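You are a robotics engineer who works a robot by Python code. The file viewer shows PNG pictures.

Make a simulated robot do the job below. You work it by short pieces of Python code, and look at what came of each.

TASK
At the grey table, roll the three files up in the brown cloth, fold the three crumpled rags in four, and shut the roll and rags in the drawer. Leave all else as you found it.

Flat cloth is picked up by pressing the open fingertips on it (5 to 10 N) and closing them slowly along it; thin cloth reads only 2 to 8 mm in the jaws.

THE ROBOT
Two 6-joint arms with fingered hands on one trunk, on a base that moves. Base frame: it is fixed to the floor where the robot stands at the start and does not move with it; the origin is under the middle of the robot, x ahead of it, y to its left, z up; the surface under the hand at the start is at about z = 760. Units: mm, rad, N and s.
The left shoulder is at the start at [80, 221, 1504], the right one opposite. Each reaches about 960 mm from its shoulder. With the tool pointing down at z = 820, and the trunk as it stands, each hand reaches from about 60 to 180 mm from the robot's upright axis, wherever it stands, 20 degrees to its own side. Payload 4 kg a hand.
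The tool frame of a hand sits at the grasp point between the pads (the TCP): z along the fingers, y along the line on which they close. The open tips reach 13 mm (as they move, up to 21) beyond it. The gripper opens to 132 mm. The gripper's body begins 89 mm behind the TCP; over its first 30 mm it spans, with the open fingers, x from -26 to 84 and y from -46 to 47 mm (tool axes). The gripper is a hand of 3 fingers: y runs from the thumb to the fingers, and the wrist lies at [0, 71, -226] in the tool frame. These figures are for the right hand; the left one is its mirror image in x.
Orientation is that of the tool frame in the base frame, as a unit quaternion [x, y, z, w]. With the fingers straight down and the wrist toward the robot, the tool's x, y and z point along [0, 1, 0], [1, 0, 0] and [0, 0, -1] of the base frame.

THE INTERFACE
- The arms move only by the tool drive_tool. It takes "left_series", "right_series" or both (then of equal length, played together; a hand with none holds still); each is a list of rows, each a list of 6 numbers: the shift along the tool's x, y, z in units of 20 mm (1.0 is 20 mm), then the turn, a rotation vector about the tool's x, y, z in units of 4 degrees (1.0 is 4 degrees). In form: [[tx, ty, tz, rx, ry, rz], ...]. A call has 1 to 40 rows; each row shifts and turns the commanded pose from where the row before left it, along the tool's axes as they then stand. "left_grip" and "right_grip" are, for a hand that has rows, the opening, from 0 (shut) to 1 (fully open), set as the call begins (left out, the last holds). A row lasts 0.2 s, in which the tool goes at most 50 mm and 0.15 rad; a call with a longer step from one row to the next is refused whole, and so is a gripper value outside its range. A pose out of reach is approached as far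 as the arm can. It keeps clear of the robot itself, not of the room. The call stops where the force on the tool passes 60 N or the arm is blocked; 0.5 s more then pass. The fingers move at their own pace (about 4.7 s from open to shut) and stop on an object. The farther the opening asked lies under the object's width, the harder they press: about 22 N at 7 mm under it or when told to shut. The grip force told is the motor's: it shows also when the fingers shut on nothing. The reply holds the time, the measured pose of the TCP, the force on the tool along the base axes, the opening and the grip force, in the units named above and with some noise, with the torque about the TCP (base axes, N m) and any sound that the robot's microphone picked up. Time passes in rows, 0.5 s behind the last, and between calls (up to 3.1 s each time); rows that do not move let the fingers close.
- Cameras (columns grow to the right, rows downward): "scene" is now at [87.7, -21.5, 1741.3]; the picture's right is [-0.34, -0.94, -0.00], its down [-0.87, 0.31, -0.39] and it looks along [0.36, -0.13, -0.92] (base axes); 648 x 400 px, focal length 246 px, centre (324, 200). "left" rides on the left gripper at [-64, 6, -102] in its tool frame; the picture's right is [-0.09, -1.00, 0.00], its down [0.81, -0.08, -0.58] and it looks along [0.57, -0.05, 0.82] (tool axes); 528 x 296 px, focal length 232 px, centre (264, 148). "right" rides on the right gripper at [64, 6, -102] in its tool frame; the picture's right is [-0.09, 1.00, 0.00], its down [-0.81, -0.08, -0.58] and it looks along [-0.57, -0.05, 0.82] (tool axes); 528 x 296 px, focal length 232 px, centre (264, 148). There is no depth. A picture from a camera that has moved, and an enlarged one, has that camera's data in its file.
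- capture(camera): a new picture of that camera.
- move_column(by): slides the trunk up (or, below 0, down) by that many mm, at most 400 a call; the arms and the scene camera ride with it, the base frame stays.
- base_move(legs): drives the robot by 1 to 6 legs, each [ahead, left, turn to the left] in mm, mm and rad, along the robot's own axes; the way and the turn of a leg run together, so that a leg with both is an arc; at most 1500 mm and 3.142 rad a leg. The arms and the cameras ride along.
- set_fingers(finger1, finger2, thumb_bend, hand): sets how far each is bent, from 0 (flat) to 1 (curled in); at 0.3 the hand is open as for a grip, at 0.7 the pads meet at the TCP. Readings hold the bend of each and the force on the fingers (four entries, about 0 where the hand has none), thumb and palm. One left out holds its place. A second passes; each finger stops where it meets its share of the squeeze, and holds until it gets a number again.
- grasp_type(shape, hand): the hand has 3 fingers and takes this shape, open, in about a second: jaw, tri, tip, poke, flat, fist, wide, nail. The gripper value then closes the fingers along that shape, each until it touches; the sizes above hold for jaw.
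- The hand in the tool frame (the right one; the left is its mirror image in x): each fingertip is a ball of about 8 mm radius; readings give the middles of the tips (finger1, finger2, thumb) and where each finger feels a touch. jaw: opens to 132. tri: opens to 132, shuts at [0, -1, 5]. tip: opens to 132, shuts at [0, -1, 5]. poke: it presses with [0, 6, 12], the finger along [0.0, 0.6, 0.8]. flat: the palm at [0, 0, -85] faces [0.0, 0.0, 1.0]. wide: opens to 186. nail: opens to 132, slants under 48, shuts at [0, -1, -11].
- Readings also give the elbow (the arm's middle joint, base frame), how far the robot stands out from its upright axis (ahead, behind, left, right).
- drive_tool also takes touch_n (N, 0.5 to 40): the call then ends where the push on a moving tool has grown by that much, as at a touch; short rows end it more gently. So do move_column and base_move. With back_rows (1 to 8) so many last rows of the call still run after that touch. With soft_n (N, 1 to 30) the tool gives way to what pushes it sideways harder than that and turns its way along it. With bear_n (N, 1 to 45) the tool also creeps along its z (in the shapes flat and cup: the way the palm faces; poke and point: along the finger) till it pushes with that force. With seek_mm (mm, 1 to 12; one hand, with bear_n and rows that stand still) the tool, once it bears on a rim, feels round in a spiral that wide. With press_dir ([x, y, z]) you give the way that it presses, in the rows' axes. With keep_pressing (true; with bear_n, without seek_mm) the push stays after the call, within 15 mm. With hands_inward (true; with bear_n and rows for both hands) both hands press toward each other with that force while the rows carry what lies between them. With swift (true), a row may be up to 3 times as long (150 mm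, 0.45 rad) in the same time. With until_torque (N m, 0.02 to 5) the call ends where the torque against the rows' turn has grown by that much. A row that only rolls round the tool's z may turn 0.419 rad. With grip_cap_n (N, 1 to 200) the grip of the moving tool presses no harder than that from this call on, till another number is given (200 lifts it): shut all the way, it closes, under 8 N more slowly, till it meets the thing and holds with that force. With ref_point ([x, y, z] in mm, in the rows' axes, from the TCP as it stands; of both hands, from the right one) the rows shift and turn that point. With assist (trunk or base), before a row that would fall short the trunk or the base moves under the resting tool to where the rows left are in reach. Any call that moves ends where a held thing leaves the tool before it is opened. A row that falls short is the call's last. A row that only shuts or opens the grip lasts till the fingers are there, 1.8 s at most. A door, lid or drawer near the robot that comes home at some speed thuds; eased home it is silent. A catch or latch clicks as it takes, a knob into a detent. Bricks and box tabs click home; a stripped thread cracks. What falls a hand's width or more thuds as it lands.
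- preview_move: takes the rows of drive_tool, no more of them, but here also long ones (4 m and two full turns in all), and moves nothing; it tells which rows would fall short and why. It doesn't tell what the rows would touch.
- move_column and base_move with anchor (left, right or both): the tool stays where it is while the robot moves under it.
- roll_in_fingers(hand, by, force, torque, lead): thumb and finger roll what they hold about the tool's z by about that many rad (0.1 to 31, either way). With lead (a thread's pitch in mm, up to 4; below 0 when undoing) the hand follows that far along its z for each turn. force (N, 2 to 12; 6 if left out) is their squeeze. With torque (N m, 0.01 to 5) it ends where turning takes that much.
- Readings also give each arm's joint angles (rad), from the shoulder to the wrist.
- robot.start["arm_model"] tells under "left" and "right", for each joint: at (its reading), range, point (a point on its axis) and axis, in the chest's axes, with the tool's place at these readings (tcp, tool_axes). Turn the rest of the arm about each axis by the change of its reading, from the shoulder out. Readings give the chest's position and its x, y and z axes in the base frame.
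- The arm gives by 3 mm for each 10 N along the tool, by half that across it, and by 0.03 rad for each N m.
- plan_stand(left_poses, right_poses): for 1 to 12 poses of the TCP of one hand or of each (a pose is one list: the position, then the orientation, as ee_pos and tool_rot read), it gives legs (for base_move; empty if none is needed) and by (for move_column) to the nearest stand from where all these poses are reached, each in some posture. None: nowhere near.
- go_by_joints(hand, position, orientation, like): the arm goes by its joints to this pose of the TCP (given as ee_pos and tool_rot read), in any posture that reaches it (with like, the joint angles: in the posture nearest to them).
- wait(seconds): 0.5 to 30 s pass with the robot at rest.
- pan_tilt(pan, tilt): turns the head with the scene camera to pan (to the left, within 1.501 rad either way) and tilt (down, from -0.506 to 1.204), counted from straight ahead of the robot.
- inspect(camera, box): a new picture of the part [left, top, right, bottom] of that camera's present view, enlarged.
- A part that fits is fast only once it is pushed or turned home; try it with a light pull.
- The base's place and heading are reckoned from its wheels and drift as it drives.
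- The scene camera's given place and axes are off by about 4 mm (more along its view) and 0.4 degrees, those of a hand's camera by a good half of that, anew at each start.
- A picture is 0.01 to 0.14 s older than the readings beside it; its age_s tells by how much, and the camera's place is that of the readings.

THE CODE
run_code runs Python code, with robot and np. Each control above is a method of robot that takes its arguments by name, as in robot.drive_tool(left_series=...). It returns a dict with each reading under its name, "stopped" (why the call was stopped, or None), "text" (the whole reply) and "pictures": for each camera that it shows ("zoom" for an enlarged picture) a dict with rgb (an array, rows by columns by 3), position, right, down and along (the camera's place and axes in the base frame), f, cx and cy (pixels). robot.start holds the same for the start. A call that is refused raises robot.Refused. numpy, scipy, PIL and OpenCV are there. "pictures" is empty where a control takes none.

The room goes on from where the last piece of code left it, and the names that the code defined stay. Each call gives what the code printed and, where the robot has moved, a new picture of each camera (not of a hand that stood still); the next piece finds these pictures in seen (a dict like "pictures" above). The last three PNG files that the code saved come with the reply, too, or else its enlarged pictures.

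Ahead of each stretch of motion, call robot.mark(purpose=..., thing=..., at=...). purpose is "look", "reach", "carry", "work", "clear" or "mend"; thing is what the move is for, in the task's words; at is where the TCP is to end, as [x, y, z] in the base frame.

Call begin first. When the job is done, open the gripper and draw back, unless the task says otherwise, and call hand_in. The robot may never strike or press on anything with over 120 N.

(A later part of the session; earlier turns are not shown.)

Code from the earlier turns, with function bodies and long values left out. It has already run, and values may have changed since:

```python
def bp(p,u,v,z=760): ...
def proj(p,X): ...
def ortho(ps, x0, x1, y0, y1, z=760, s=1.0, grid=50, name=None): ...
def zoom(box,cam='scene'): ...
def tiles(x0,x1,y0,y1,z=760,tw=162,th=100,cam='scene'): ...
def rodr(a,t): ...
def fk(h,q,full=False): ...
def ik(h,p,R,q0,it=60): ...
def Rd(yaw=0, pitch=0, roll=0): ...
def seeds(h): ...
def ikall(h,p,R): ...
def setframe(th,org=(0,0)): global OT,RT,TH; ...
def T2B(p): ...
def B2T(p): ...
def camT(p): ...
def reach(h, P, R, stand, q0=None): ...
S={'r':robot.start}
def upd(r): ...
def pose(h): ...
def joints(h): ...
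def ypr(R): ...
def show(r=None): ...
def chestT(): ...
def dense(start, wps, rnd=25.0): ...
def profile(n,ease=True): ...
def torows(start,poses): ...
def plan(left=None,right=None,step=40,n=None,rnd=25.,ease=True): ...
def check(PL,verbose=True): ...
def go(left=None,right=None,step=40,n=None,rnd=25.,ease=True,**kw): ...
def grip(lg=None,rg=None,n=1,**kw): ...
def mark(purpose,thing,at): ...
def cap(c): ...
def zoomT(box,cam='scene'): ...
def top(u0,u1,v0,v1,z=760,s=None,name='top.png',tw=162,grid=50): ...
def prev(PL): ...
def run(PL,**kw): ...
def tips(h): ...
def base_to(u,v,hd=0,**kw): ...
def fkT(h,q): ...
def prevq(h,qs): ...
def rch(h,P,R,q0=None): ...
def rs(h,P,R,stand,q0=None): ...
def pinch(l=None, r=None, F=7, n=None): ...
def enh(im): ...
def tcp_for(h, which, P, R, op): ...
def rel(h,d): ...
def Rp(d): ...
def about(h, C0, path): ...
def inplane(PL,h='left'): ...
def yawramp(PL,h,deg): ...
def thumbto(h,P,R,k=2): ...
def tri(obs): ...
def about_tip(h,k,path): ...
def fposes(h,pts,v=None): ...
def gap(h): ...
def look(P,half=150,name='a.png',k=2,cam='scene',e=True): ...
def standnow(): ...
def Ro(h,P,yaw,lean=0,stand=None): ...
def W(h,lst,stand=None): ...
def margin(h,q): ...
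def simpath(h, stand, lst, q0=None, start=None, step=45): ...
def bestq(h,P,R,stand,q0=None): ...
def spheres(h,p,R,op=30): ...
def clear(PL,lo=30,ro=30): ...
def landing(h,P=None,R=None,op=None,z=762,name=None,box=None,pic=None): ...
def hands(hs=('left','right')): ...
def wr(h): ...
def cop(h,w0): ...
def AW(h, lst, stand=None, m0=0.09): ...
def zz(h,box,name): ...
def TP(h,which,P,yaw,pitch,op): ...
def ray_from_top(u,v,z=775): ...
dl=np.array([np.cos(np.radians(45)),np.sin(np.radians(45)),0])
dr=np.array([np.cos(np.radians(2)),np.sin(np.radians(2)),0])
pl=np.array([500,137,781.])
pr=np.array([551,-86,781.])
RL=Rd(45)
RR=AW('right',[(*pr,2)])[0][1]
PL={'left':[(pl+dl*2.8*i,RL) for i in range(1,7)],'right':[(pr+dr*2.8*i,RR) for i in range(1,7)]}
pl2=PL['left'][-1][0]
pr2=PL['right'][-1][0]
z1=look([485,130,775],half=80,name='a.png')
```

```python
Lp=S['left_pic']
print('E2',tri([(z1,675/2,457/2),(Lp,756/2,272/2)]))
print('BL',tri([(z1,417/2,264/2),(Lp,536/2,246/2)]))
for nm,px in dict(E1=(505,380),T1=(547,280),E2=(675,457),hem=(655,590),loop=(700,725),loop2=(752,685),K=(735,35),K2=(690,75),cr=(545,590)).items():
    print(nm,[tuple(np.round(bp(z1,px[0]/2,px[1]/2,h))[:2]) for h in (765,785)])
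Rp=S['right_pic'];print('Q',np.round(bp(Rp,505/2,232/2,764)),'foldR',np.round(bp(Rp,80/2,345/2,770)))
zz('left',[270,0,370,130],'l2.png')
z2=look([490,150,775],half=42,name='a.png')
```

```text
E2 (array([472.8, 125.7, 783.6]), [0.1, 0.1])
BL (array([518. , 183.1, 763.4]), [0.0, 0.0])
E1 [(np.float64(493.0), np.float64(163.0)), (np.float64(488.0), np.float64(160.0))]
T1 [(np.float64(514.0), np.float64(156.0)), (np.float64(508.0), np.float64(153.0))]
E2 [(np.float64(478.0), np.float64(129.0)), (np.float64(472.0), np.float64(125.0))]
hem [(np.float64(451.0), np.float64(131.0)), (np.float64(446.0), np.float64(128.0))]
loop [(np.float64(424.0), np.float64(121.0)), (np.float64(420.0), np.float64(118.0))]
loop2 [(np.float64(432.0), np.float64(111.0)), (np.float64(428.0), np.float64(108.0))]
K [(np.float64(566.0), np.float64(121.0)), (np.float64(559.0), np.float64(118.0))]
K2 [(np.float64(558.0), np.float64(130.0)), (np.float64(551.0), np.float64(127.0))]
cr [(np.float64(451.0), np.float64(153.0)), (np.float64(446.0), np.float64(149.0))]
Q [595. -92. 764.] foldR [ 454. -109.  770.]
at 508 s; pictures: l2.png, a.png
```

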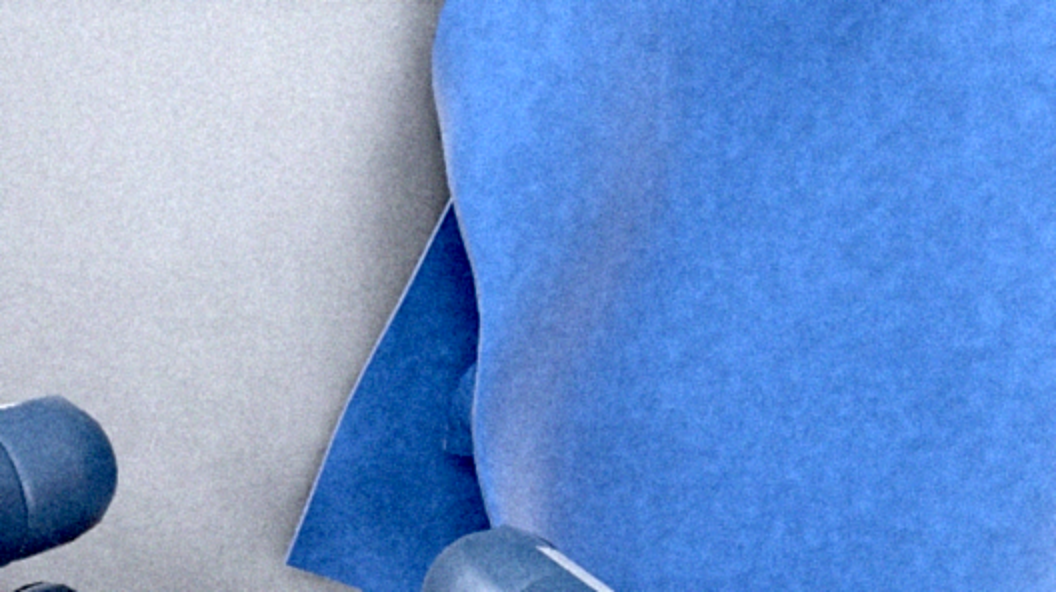

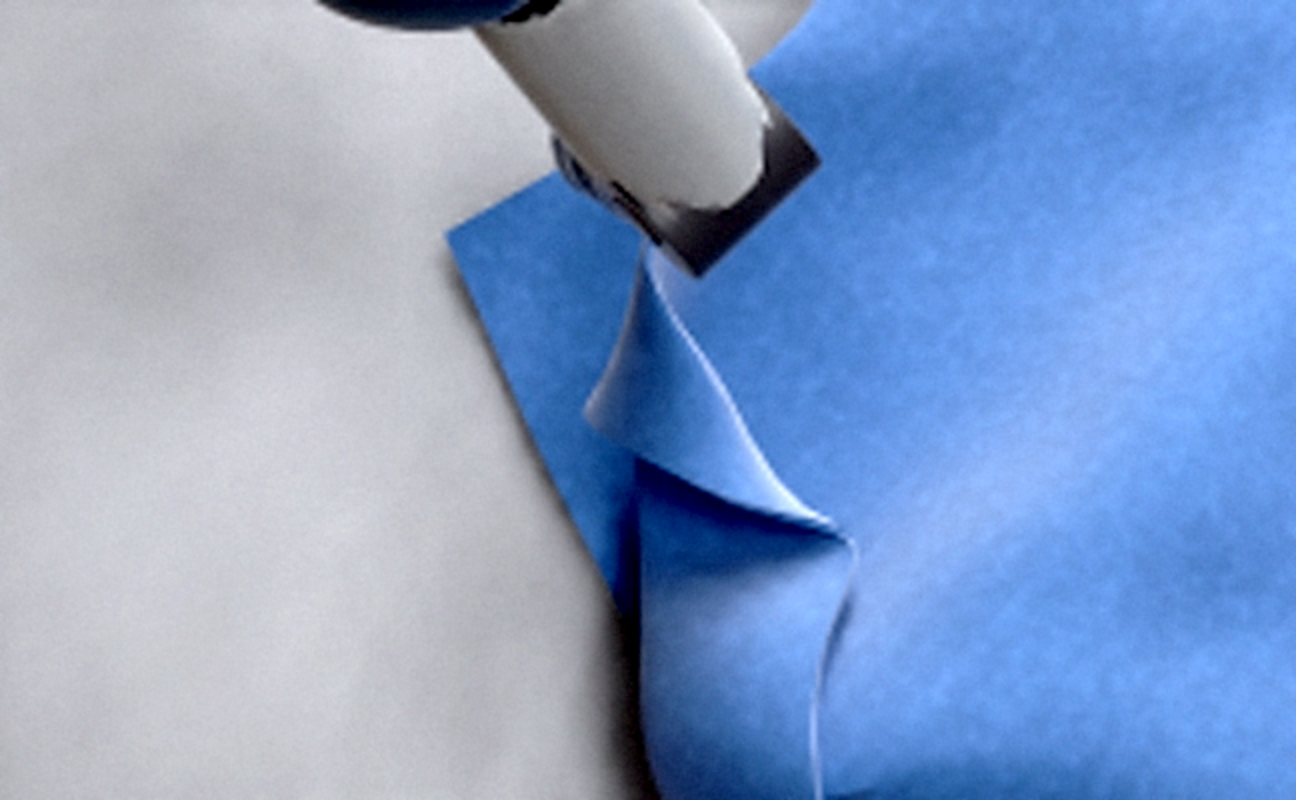

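```python
C=np.array([499,39,0.])
Rw=[(np.array([560,-30,835.]),Ro('right',(560,-30,835),-35,8)),(np.array([505,33,822.]),Rd(-80)),(np.array([499,39,805.]),Rd(-83))]
Lw=AW('left',[(530,215,850,40),(505,262,880,35)])
PL=plan(left=Lw,right=Rw,step=32)
print(len(PL['left']),prev(PL),clear(PL,35,70))
for zt in (778,850,900,930):
    q,ok=reach('right',(499,39,zt),Rd(-83),standnow(),joints('right'));print(zt,ok,np.round(q,2))
```

```text
l (530, 215, 850, 40) lean 14.0 m 0.1 | l (505, 262, 880, 35) lean 22.0 m 0.11 | 
18 [] [110 107 104 101 100  99 100 100 101 103 106 108 105 103 102 101 101 104]
778 True [-0.64 -0.    1.29  0.71 -1.03  1.79]
850 True [-0.64 -0.06  1.57  0.65 -1.2   1.94]
900 True [-0.64 -0.07  1.73  0.62 -1.32  2.03]
930 True [-0.64 -0.07  1.82  0.61 -1.39  2.08]
at 508 s; pictures: scene
```

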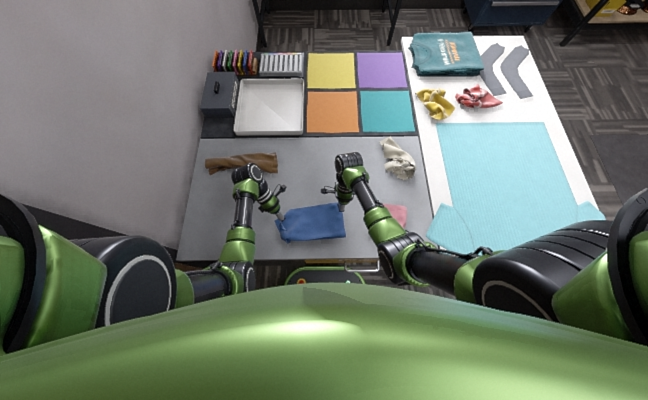

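```python
mark('reach','blue rag',(499,39,805))
run(PL,rg=70)
landing('right',name='right.png')
top(380,640,-160,220,z=766,name='top.png',tw=81)
zz('left',[200,0,528,200],'l2.png')
```

```text
t 512.2 stopped: None | base [141. -23.] -0.1 chest z 1509.3
  left [505.1 262.5 880. ] ypr [36.5 20.3 -9. ] open 34.9 gripF 0.1 F [0.7 0.1 0.5] ff [0.0, 0.0, 0.0, 0.0, 0.0, 0.0] q [ 0.33 -0.3   1.91  0.23 -1.9   0.27]
  right [499.1  39.2 804.9] ypr [-83.4   0.3   0.1] open 69.7 gripF 0.1 F [-2.2 -3.8 -2.2] ff [0.1, 0.1, 0.0, 0.0, 0.0, 0.1] q [-0.64 -0.03  1.41  0.67 -1.09  1.87]
   left joints allow a turn about the tool's z of: [3.316, -1.047] | right joints allow a turn about the tool's z of: [0.698, -5.236]
at 512 s; pictures: scene, right, left, right.png, top.png, l2.png
```

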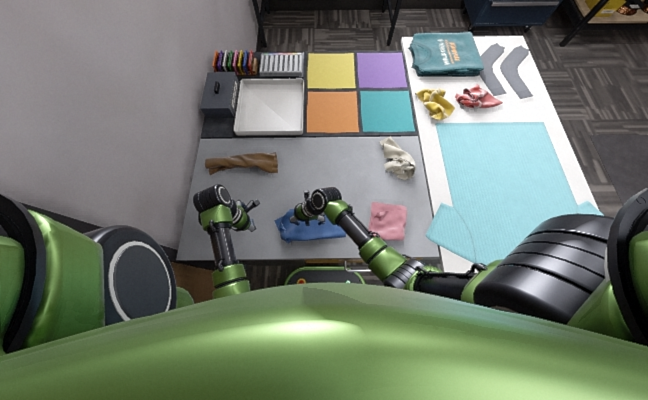

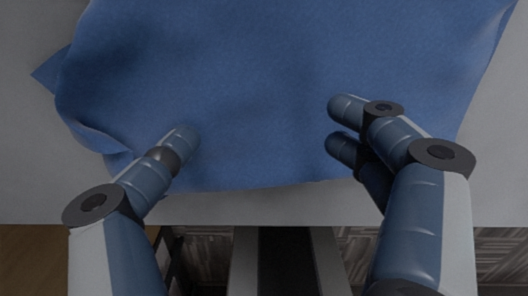

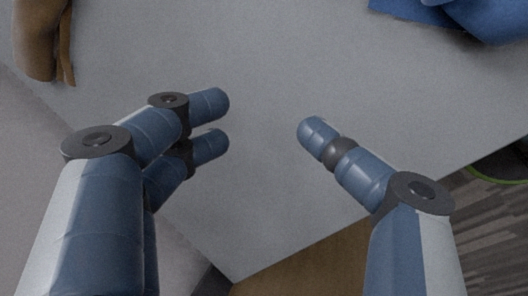

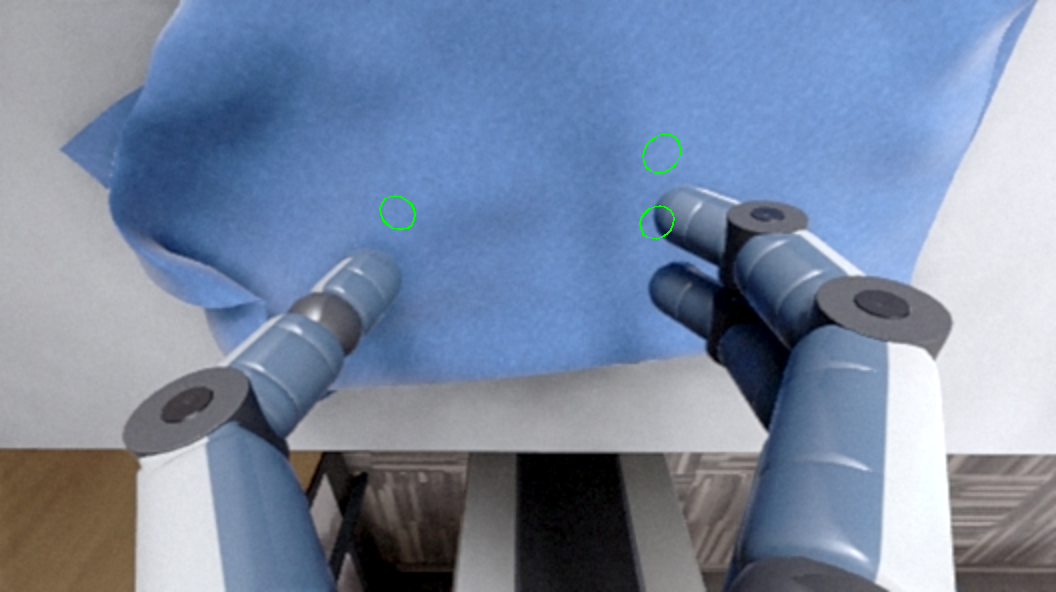

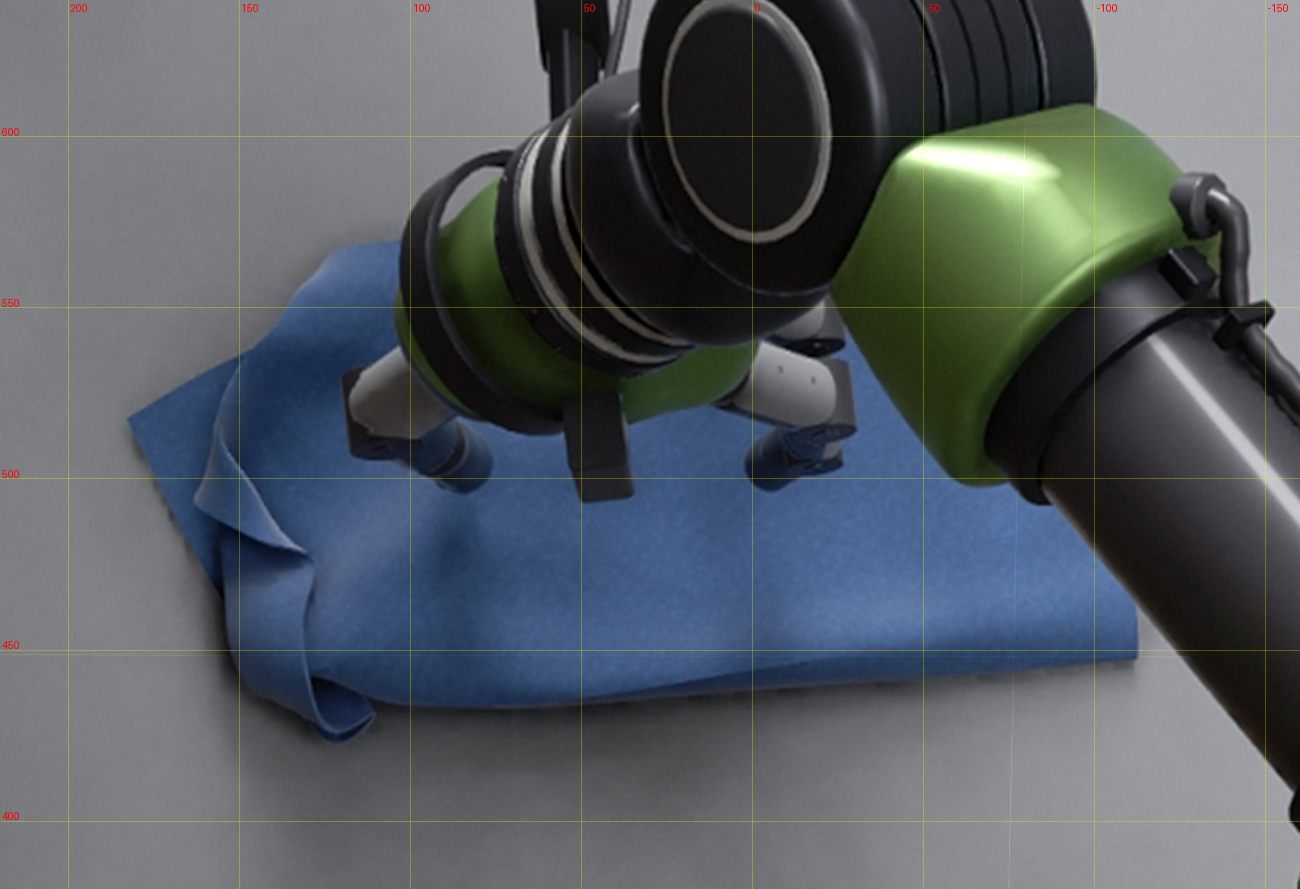

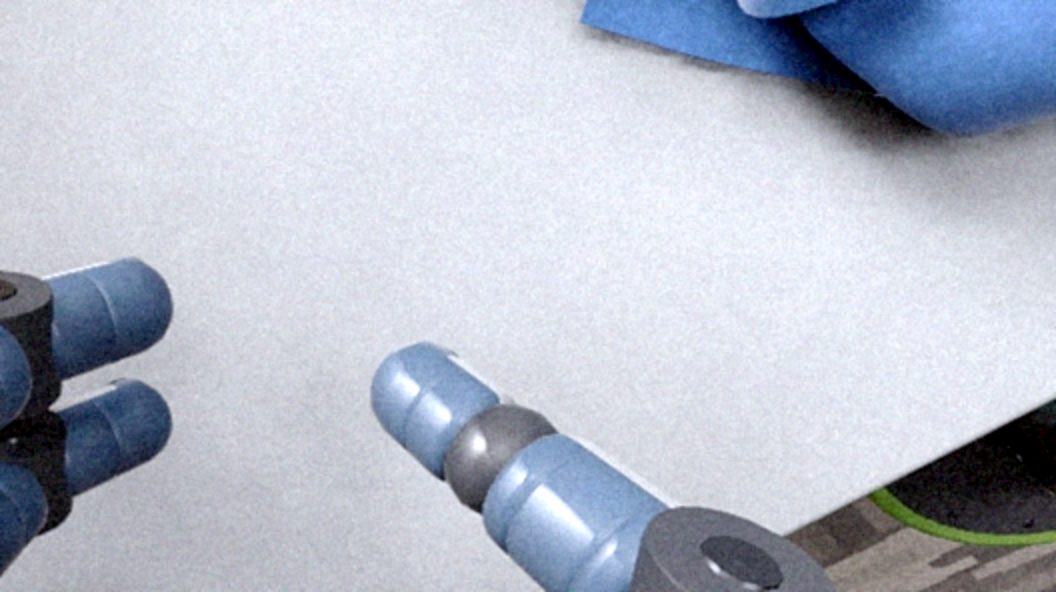

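```python
print(tips('right'))
p,R=pose('right');tz=p[2]-np.array(tips('right'))[:,2].min();print(tz)
go(right=[(np.array([499,39,761+8+tz+7]),Rd(-83))],n=3)
mark('work','blue rag',(499,39,778))
pinch(r=70,F=6)
hands(('right',))
z=look([490,40,780],half=170,name='a.png')
```

```text
[[516.1454365   -2.72444513 800.2852627 ]
 [491.47191882  -4.36988516 799.92463444]
 [494.25040575  83.93803825 800.53346403]]
4.975365559745569
t 513.4 stopped: None | base [141. -23.] -0.1 chest z 1509.3
  left [505.1 262.7 880.3] ypr [36.4 20.2 -8.9] open 34.9 gripF 0.0 F [1.  0.4 0.2] ff [0.0, 0.0, 0.0, 0.1, 0.1, 0.0] q [ 0.33 -0.3   1.91  0.23 -1.9   0.27]
  right [499.2  39.1 780.9] ypr [-82.8  -0.1  -0.1] open 69.7 gripF 0.1 F [-1.7 -4.4 -2.6] ff [0.1, 0.1, 0.0, 0.1, 0.0, 0.0] q [-0.64 -0.    1.3   0.71 -1.04  1.79]
   right joints allow a turn about the tool's z of: [0.698, -5.236]
t 514.2 stopped: None | base [141. -23.] -0.1 chest z 1509.3
  left [505.1 262.7 880.3] ypr [36.4 20.2 -8.9] open 34.9 gripF 0.1 F [0.8 0.7 0.5] ff [0.0, 0.0, 0.1, 0.0, 0.0, 0.0] q [ 0.33 -0.3   1.91  0.23 -1.9   0.27]
  right [499.4  39.  775.7] ypr [-82.8  -0.1  -0.1] open 69.7 gripF 0.0 F [-2.2 -3.5 -0.1] ff [0.1, 0.0, 0.1, 0.0, 0.0, 0.0] q [-0.64  0.    1.28  0.72 -1.03  1.78]
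   right joints allow a turn about the tool's z of: [0.698, -5.236]
t 518.3 stopped: None | base [141. -23.] -0.1 chest z 1509.2
  left [504.8 262.6 880.5] ypr [36.4 20.2 -8.9] open 34.9 gripF 0.0 F [0.7 0.1 0.4] ff [0.0, 0.0, 0.0, 0.0, 0.0, 0.0] q [ 0.33 -0.3   1.91  0.23 -1.9   0.27]
  right [499.6  39.8 775.9] ypr [-82.9  -0.1  -0. ] open 2.3 gripF 21.6 F [-1.5 -3.3  4.5] ff [0.1, 0.0, 0.0, 0.1, 0.0, 0.0] q [-0.64  0.    1.28  0.72 -1.02  1.78]
   right joints allow a turn about the tool's z of: [0.698, -5.236]
gaps 51.0 19.5
at 519 s; pictures: scene, right, right.png, a.png
```

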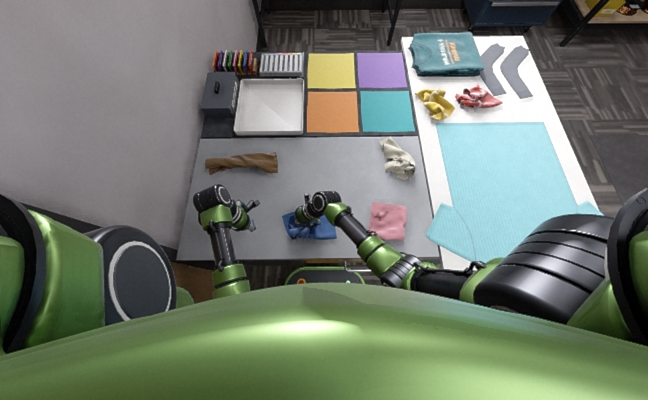

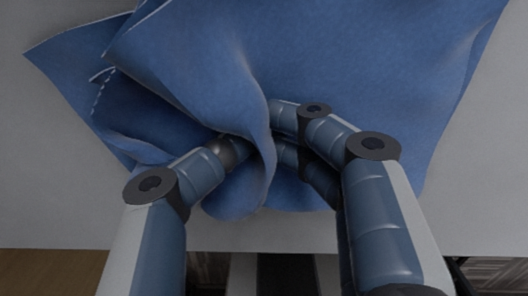

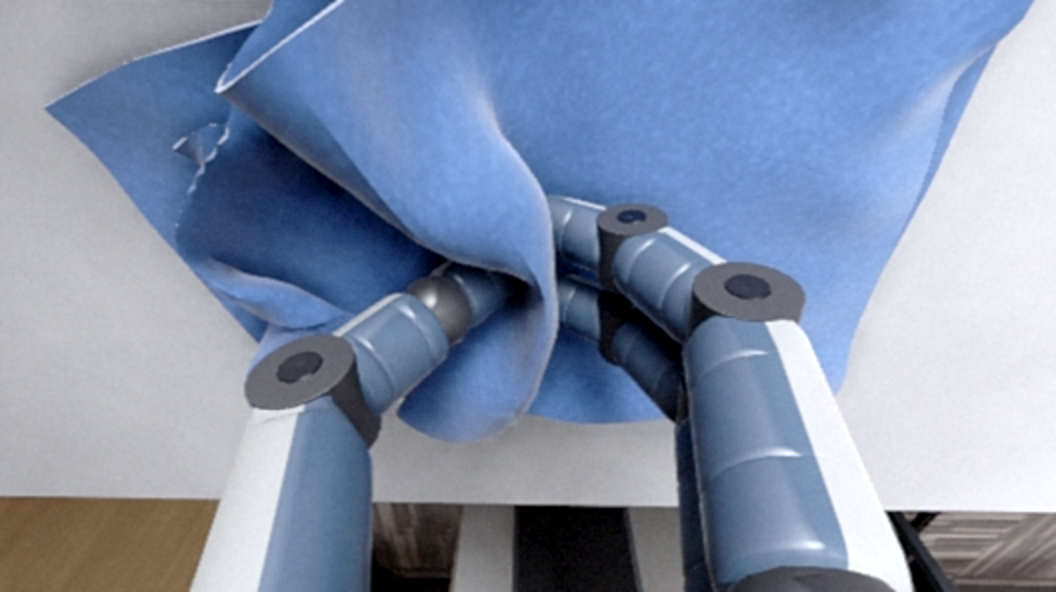

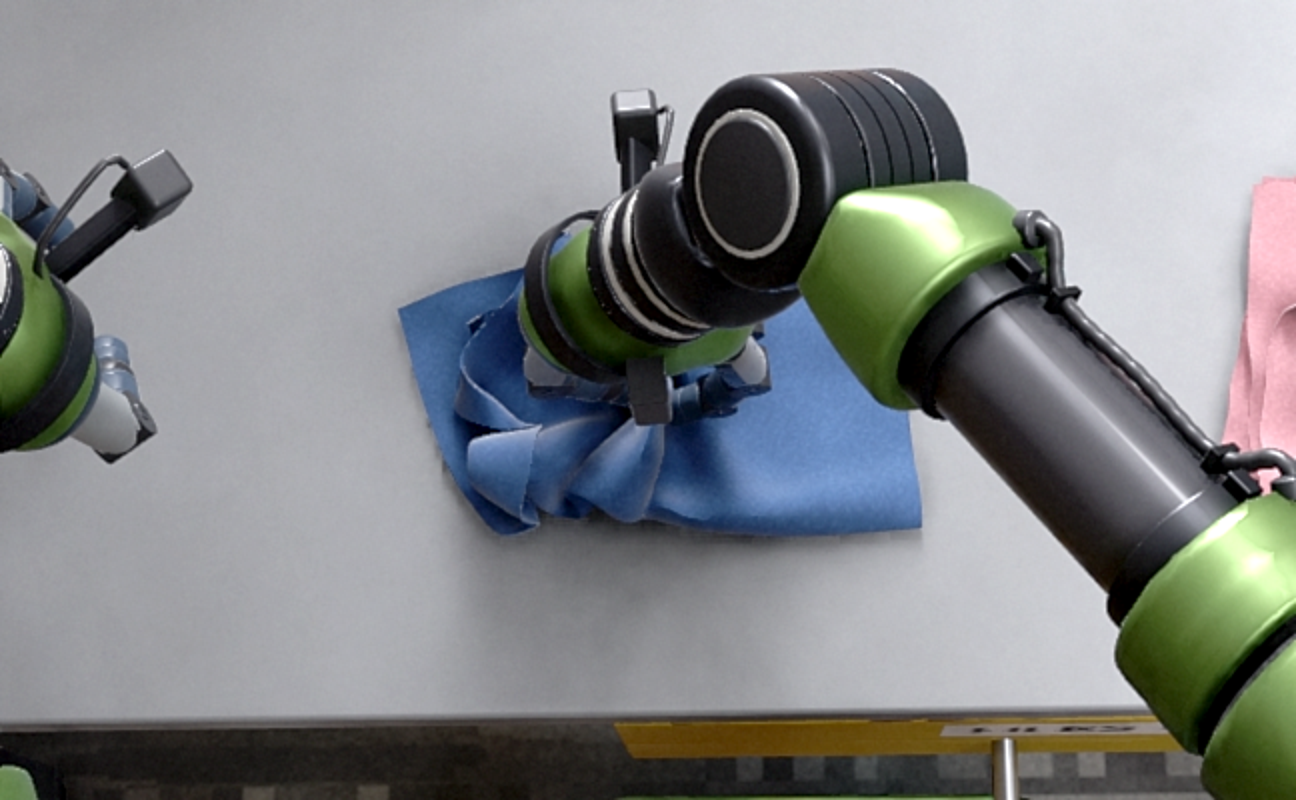

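```python
mark('work','blue rag',(499,30,915))
go(right=[(np.array([499,39,820.]),Rd(-83)),(np.array([499,30,915.]),Rd(-83))],step=26)
hands()
z=look([495,35,850],half=150,name='a.png')
```

```text
t 520.7 stopped: None | base [141. -23.] -0.1 chest z 1509.2
  left [505.1 262.7 880.4] ypr [36.4 20.2 -8.9] open 34.9 gripF 0.1 F [0.9 0.8 0.6] ff [0.0, 0.0, 0.0, 0.0, 0.0, 0.0] q [ 0.33 -0.3   1.91  0.23 -1.9   0.27]
  right [498.2  29.  911.6] ypr [-82.8  -0.1  -0.1] open 2.5 gripF 22.3 F [-2.1 -3.  -3.2] ff [0.1, 0.1, 0.0, 0.1, 0.0, 0.1] q [-0.62 -0.09  1.78  0.62 -1.36  2.04]
   right joints allow a turn about the tool's z of: [0.698, -1.047]
gaps 51.0 17.0
at 522 s; pictures: scene, right, left.png, right.png, a.png
```

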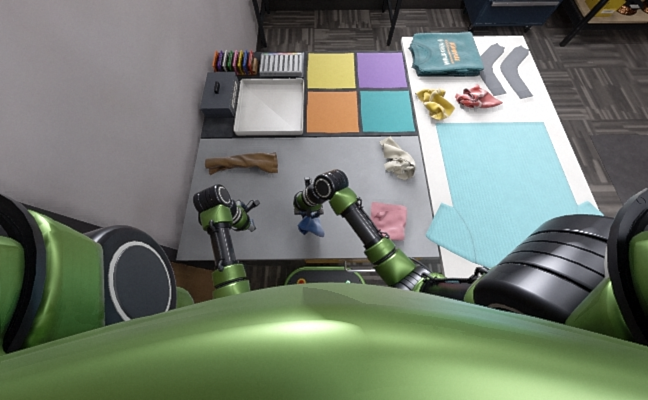

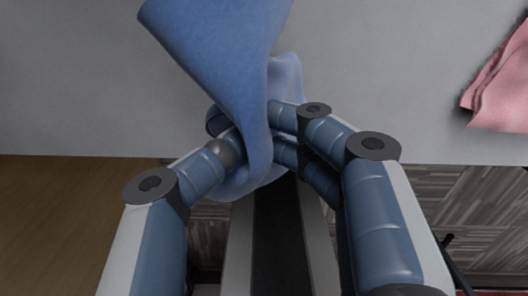

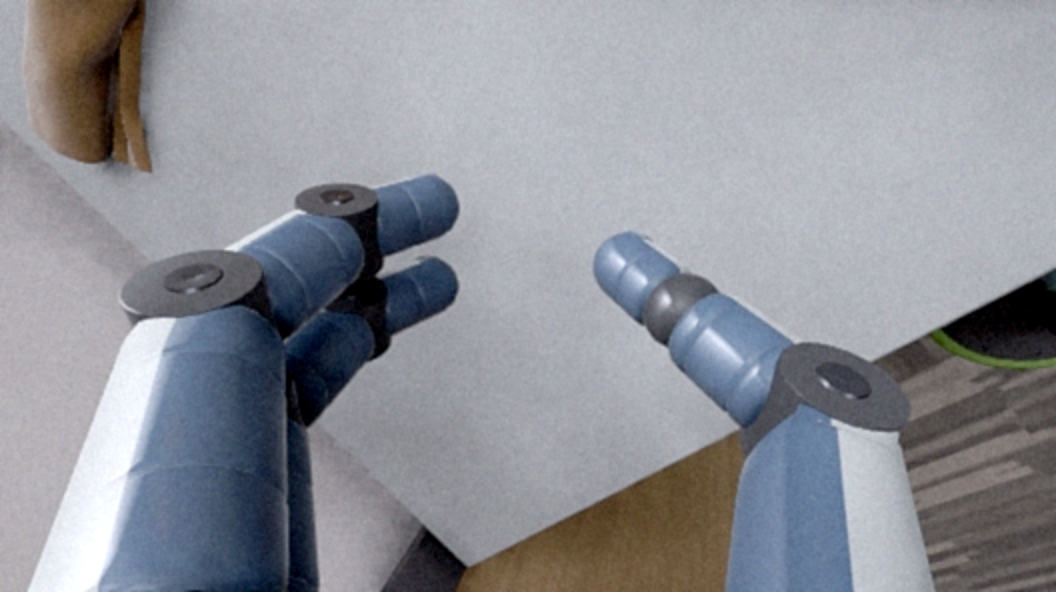

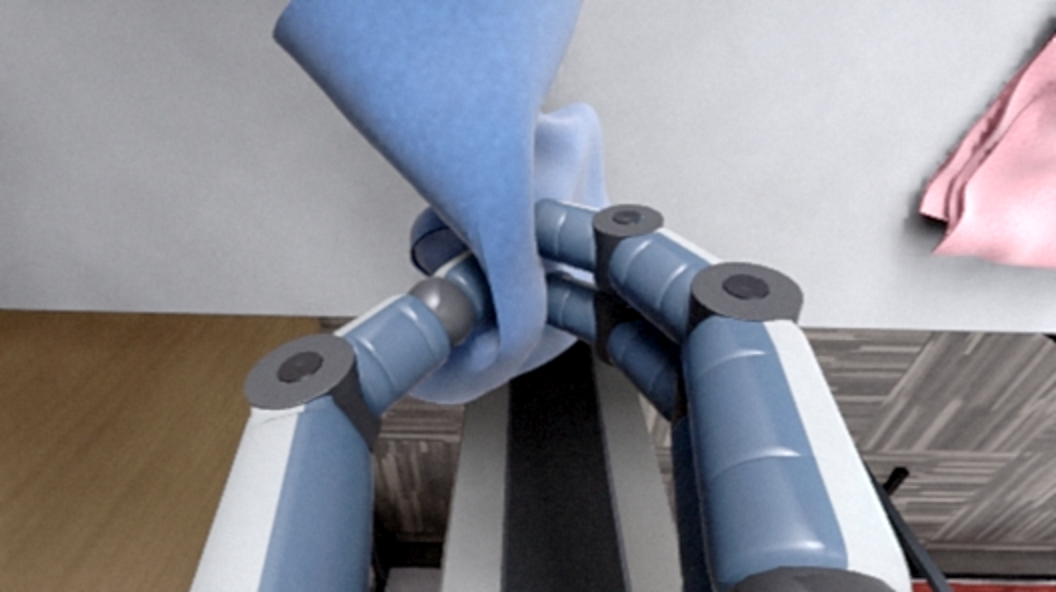

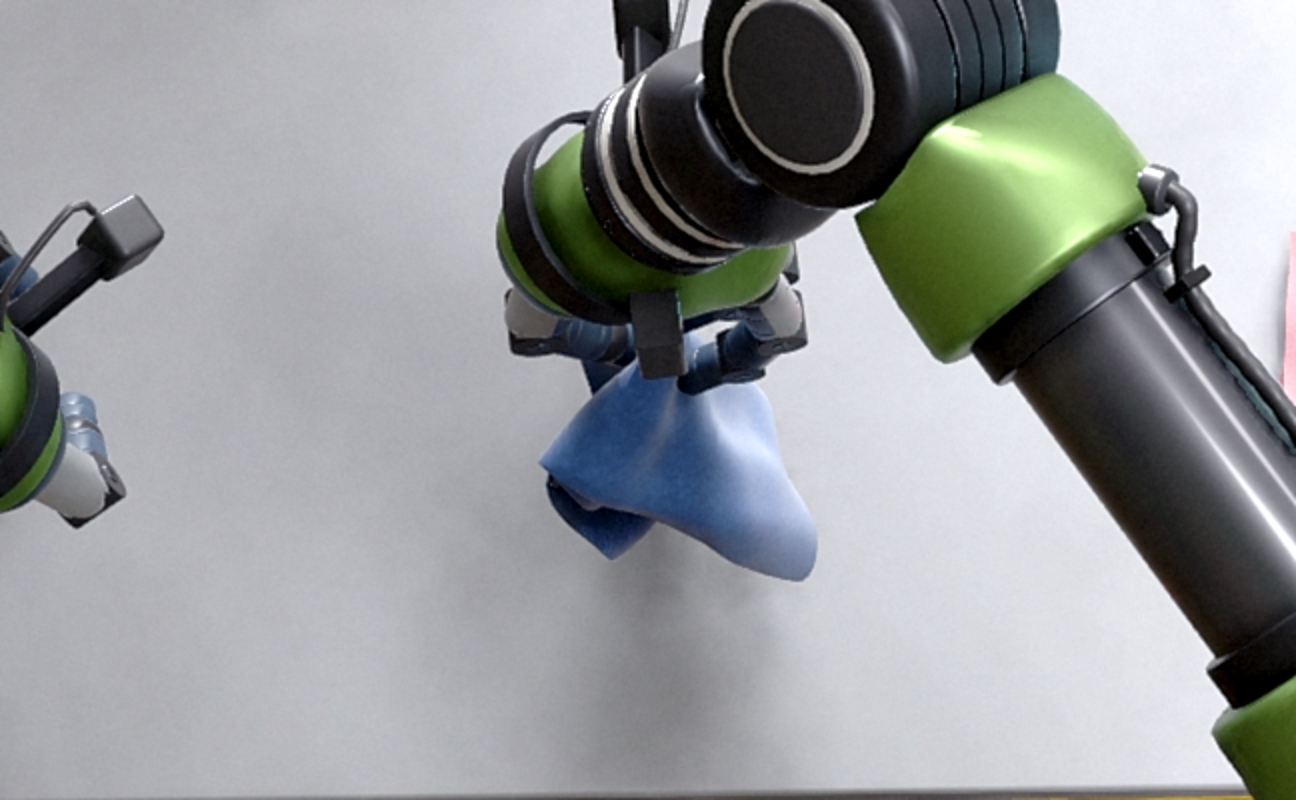

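```python
Rw=[(np.array([500,-2,890.]),Rd(-85,-8)),(np.array([502,-52,852.]),Rd(-87,-20)),(np.array([503,-102,814.]),Rd(-89,-32)),(np.array([504,-135,791.]),Rd(-90,-38))]
PL=plan(right=Rw,step=24)
print(len(PL['right']),prev(PL))
mark('work','blue rag',(504,-135,791))
run(PL)
hands(('right',))
z=look([500,-80,780],half=150,name='a.png')
```

```text
12 []
t 524.6 stopped: None | base [141. -23.] -0.1 chest z 1509.3
  left [505.  262.3 880.4] ypr [36.4 20.2 -8.9] open 34.9 gripF 0.1 F [1.1 0.4 0.1] ff [0.1, 0.0, 0.0, 0.0, 0.1, 0.0] q [ 0.33 -0.3   1.91  0.23 -1.9   0.27]
  right [ 503.8 -135.1  791.8] ypr [-90.2 -38.    0.2] open 2.5 gripF 22.1 F [-2.3 -3.1 -3.1] ff [0.1, 0.0, 0.1, 0.1, 0.0, 0.1] q [ 0.3  -0.05  1.09  1.24 -1.71  0.98]
   right joints allow a turn about the tool's z of: [1.745, -4.363]
gaps 51.0 17.0
at 525 s; pictures: scene, right, right.png, a.png
```

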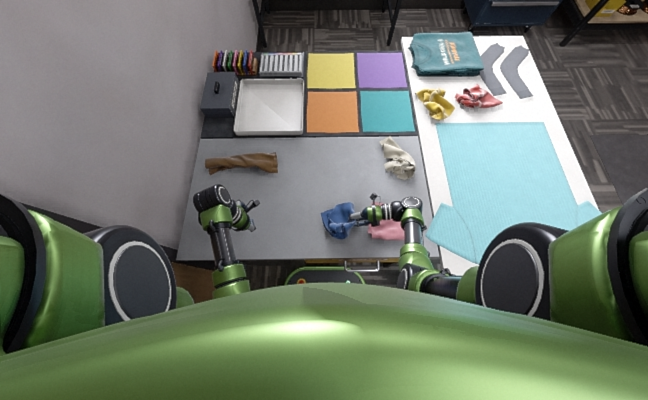

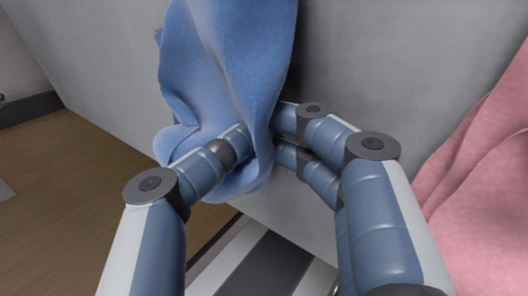

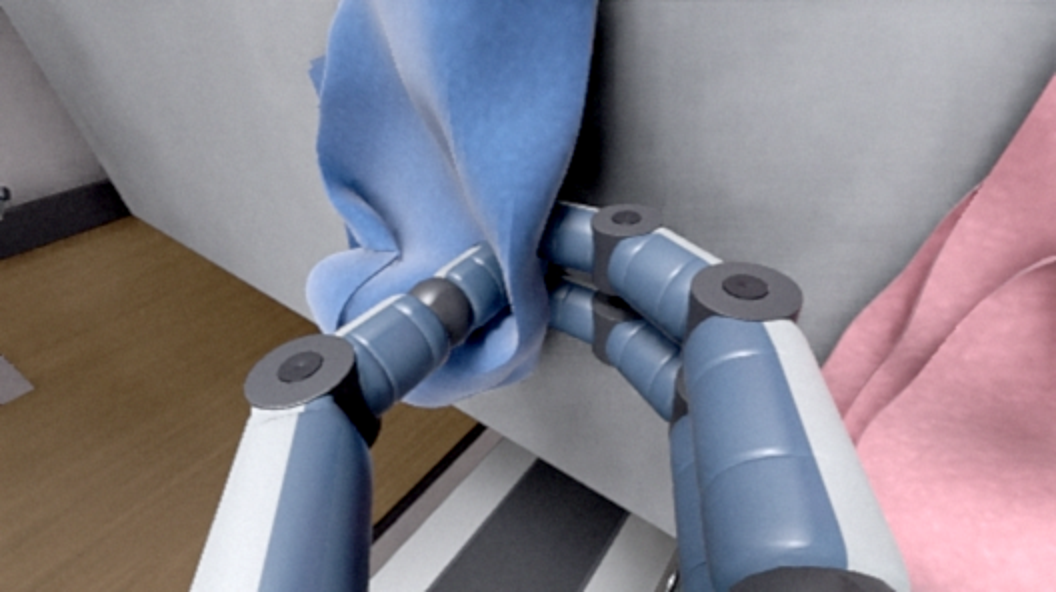

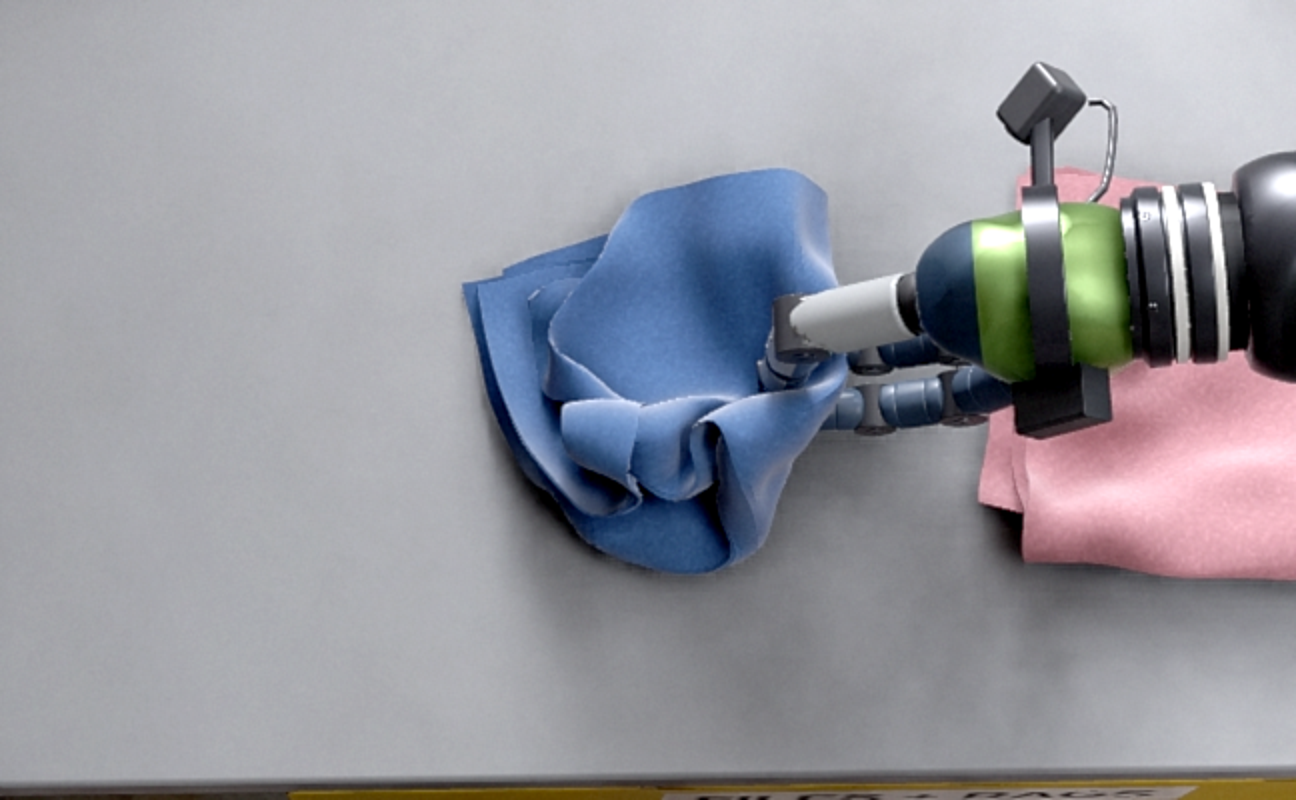

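```python
z1=look([500,-65,785],half=70,name='a.png')
top(400,620,-190,30,z=775,name='top.png',tw=81)
zz('right',[130,0,300,180],'r2.png')
```

```text
at 525 s; pictures: a.png, top.png, r2.png
```

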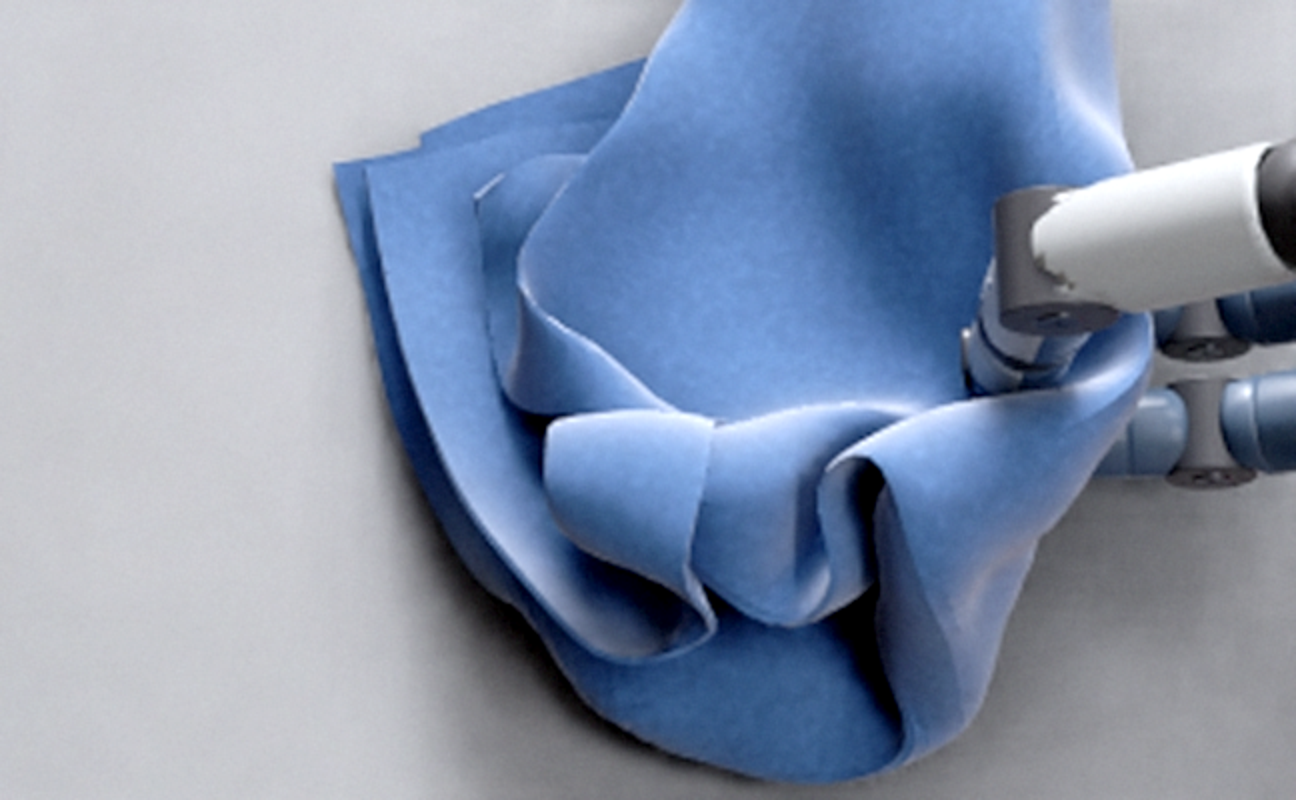

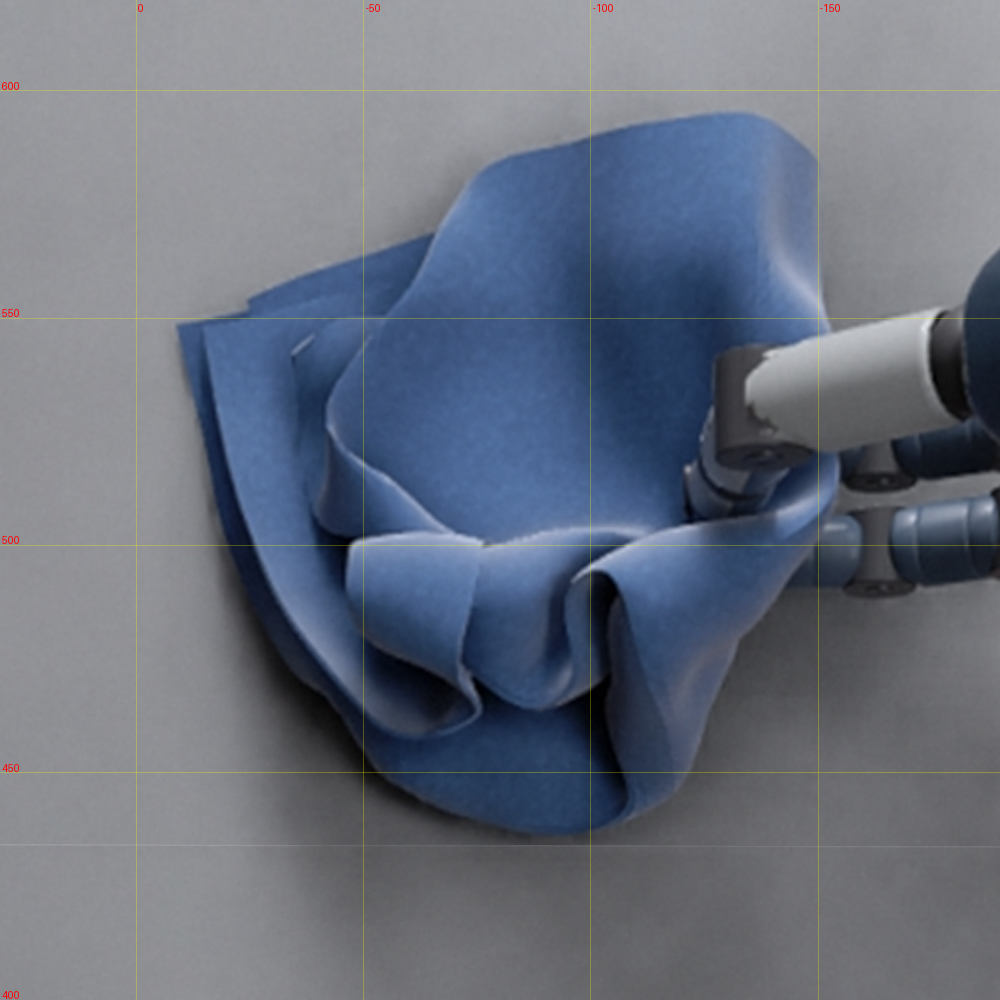

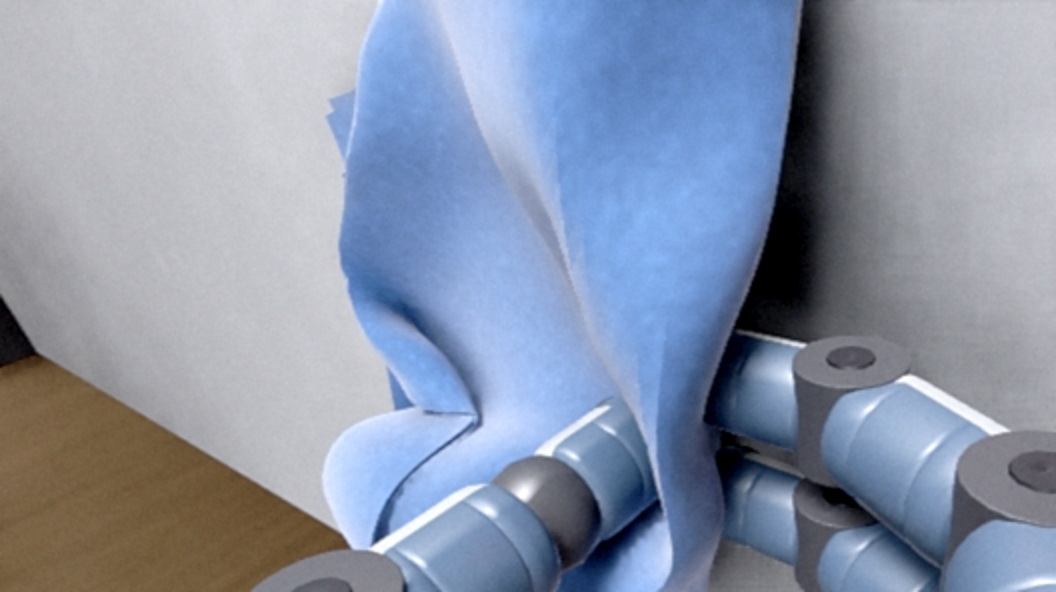

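```python
p,R=pose('right')
mark('clear','blue rag',(504,-175,850))
go(right=[(p+[0,0,-2],R)],n=6,rg=32,ease=False)
p,R=pose('right')
go(right=[(p-R[:,2]*30+[0,-4,2],R),(np.array([504,-175,852.]),Rd(-90,-32))],step=22)
hands(('right',))
z=look([500,-85,780],half=110,name='a.png')
top(400,620,-210,30,z=772,name='top.png',tw=81)
```

```text
t 526.6 stopped: None | base [141. -23.] -0.1 chest z 1509.3
  left [505.1 262.3 880.4] ypr [36.4 20.2 -8.9] open 34.9 gripF 0.0 F [1.4 0.9 0.2] ff [0.1, 0.1, 0.0, 0.1, 0.0, 0.0] q [ 0.33 -0.3   1.91  0.23 -1.9   0.27]
  right [ 503.5 -135.1  790.5] ypr [-90.2 -37.9   0.2] open 34.4 gripF 0.1 F [-2.  -3.4 -2.8] ff [0.0, 0.0, 0.0, 0.0, 0.0, 0.1] q [ 0.3  -0.05  1.09  1.24 -1.7   0.98]
   right joints allow a turn about the tool's z of: [1.745, -4.363]
t 528.7 stopped: None | base [141. -23.] -0.1 chest z 1509.3
  left [505.  262.3 880.5] ypr [36.4 20.2 -8.9] open 34.9 gripF 0.0 F [1.  0.8 0.4] ff [0.0, 0.0, 0.0, 0.0, 0.1, 0.1] q [ 0.33 -0.3   1.91  0.23 -1.9   0.27]
  right [ 504.7 -175.3  851.2] ypr [-89.9 -32.3  -0.1] open 34.4 gripF 0.0 F [-2.7 -3.9 -2.4] ff [0.0, 0.1, 0.1, 0.0, 0.0, 0.0] q [ 0.37 -0.14  1.44  1.16 -1.83  1.19]
   right joints allow a turn about the tool's z of: [1.745, -0.349]
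gaps 51.0 49.7
at 529 s; pictures: scene, right, right.png, a.png, top.png
```

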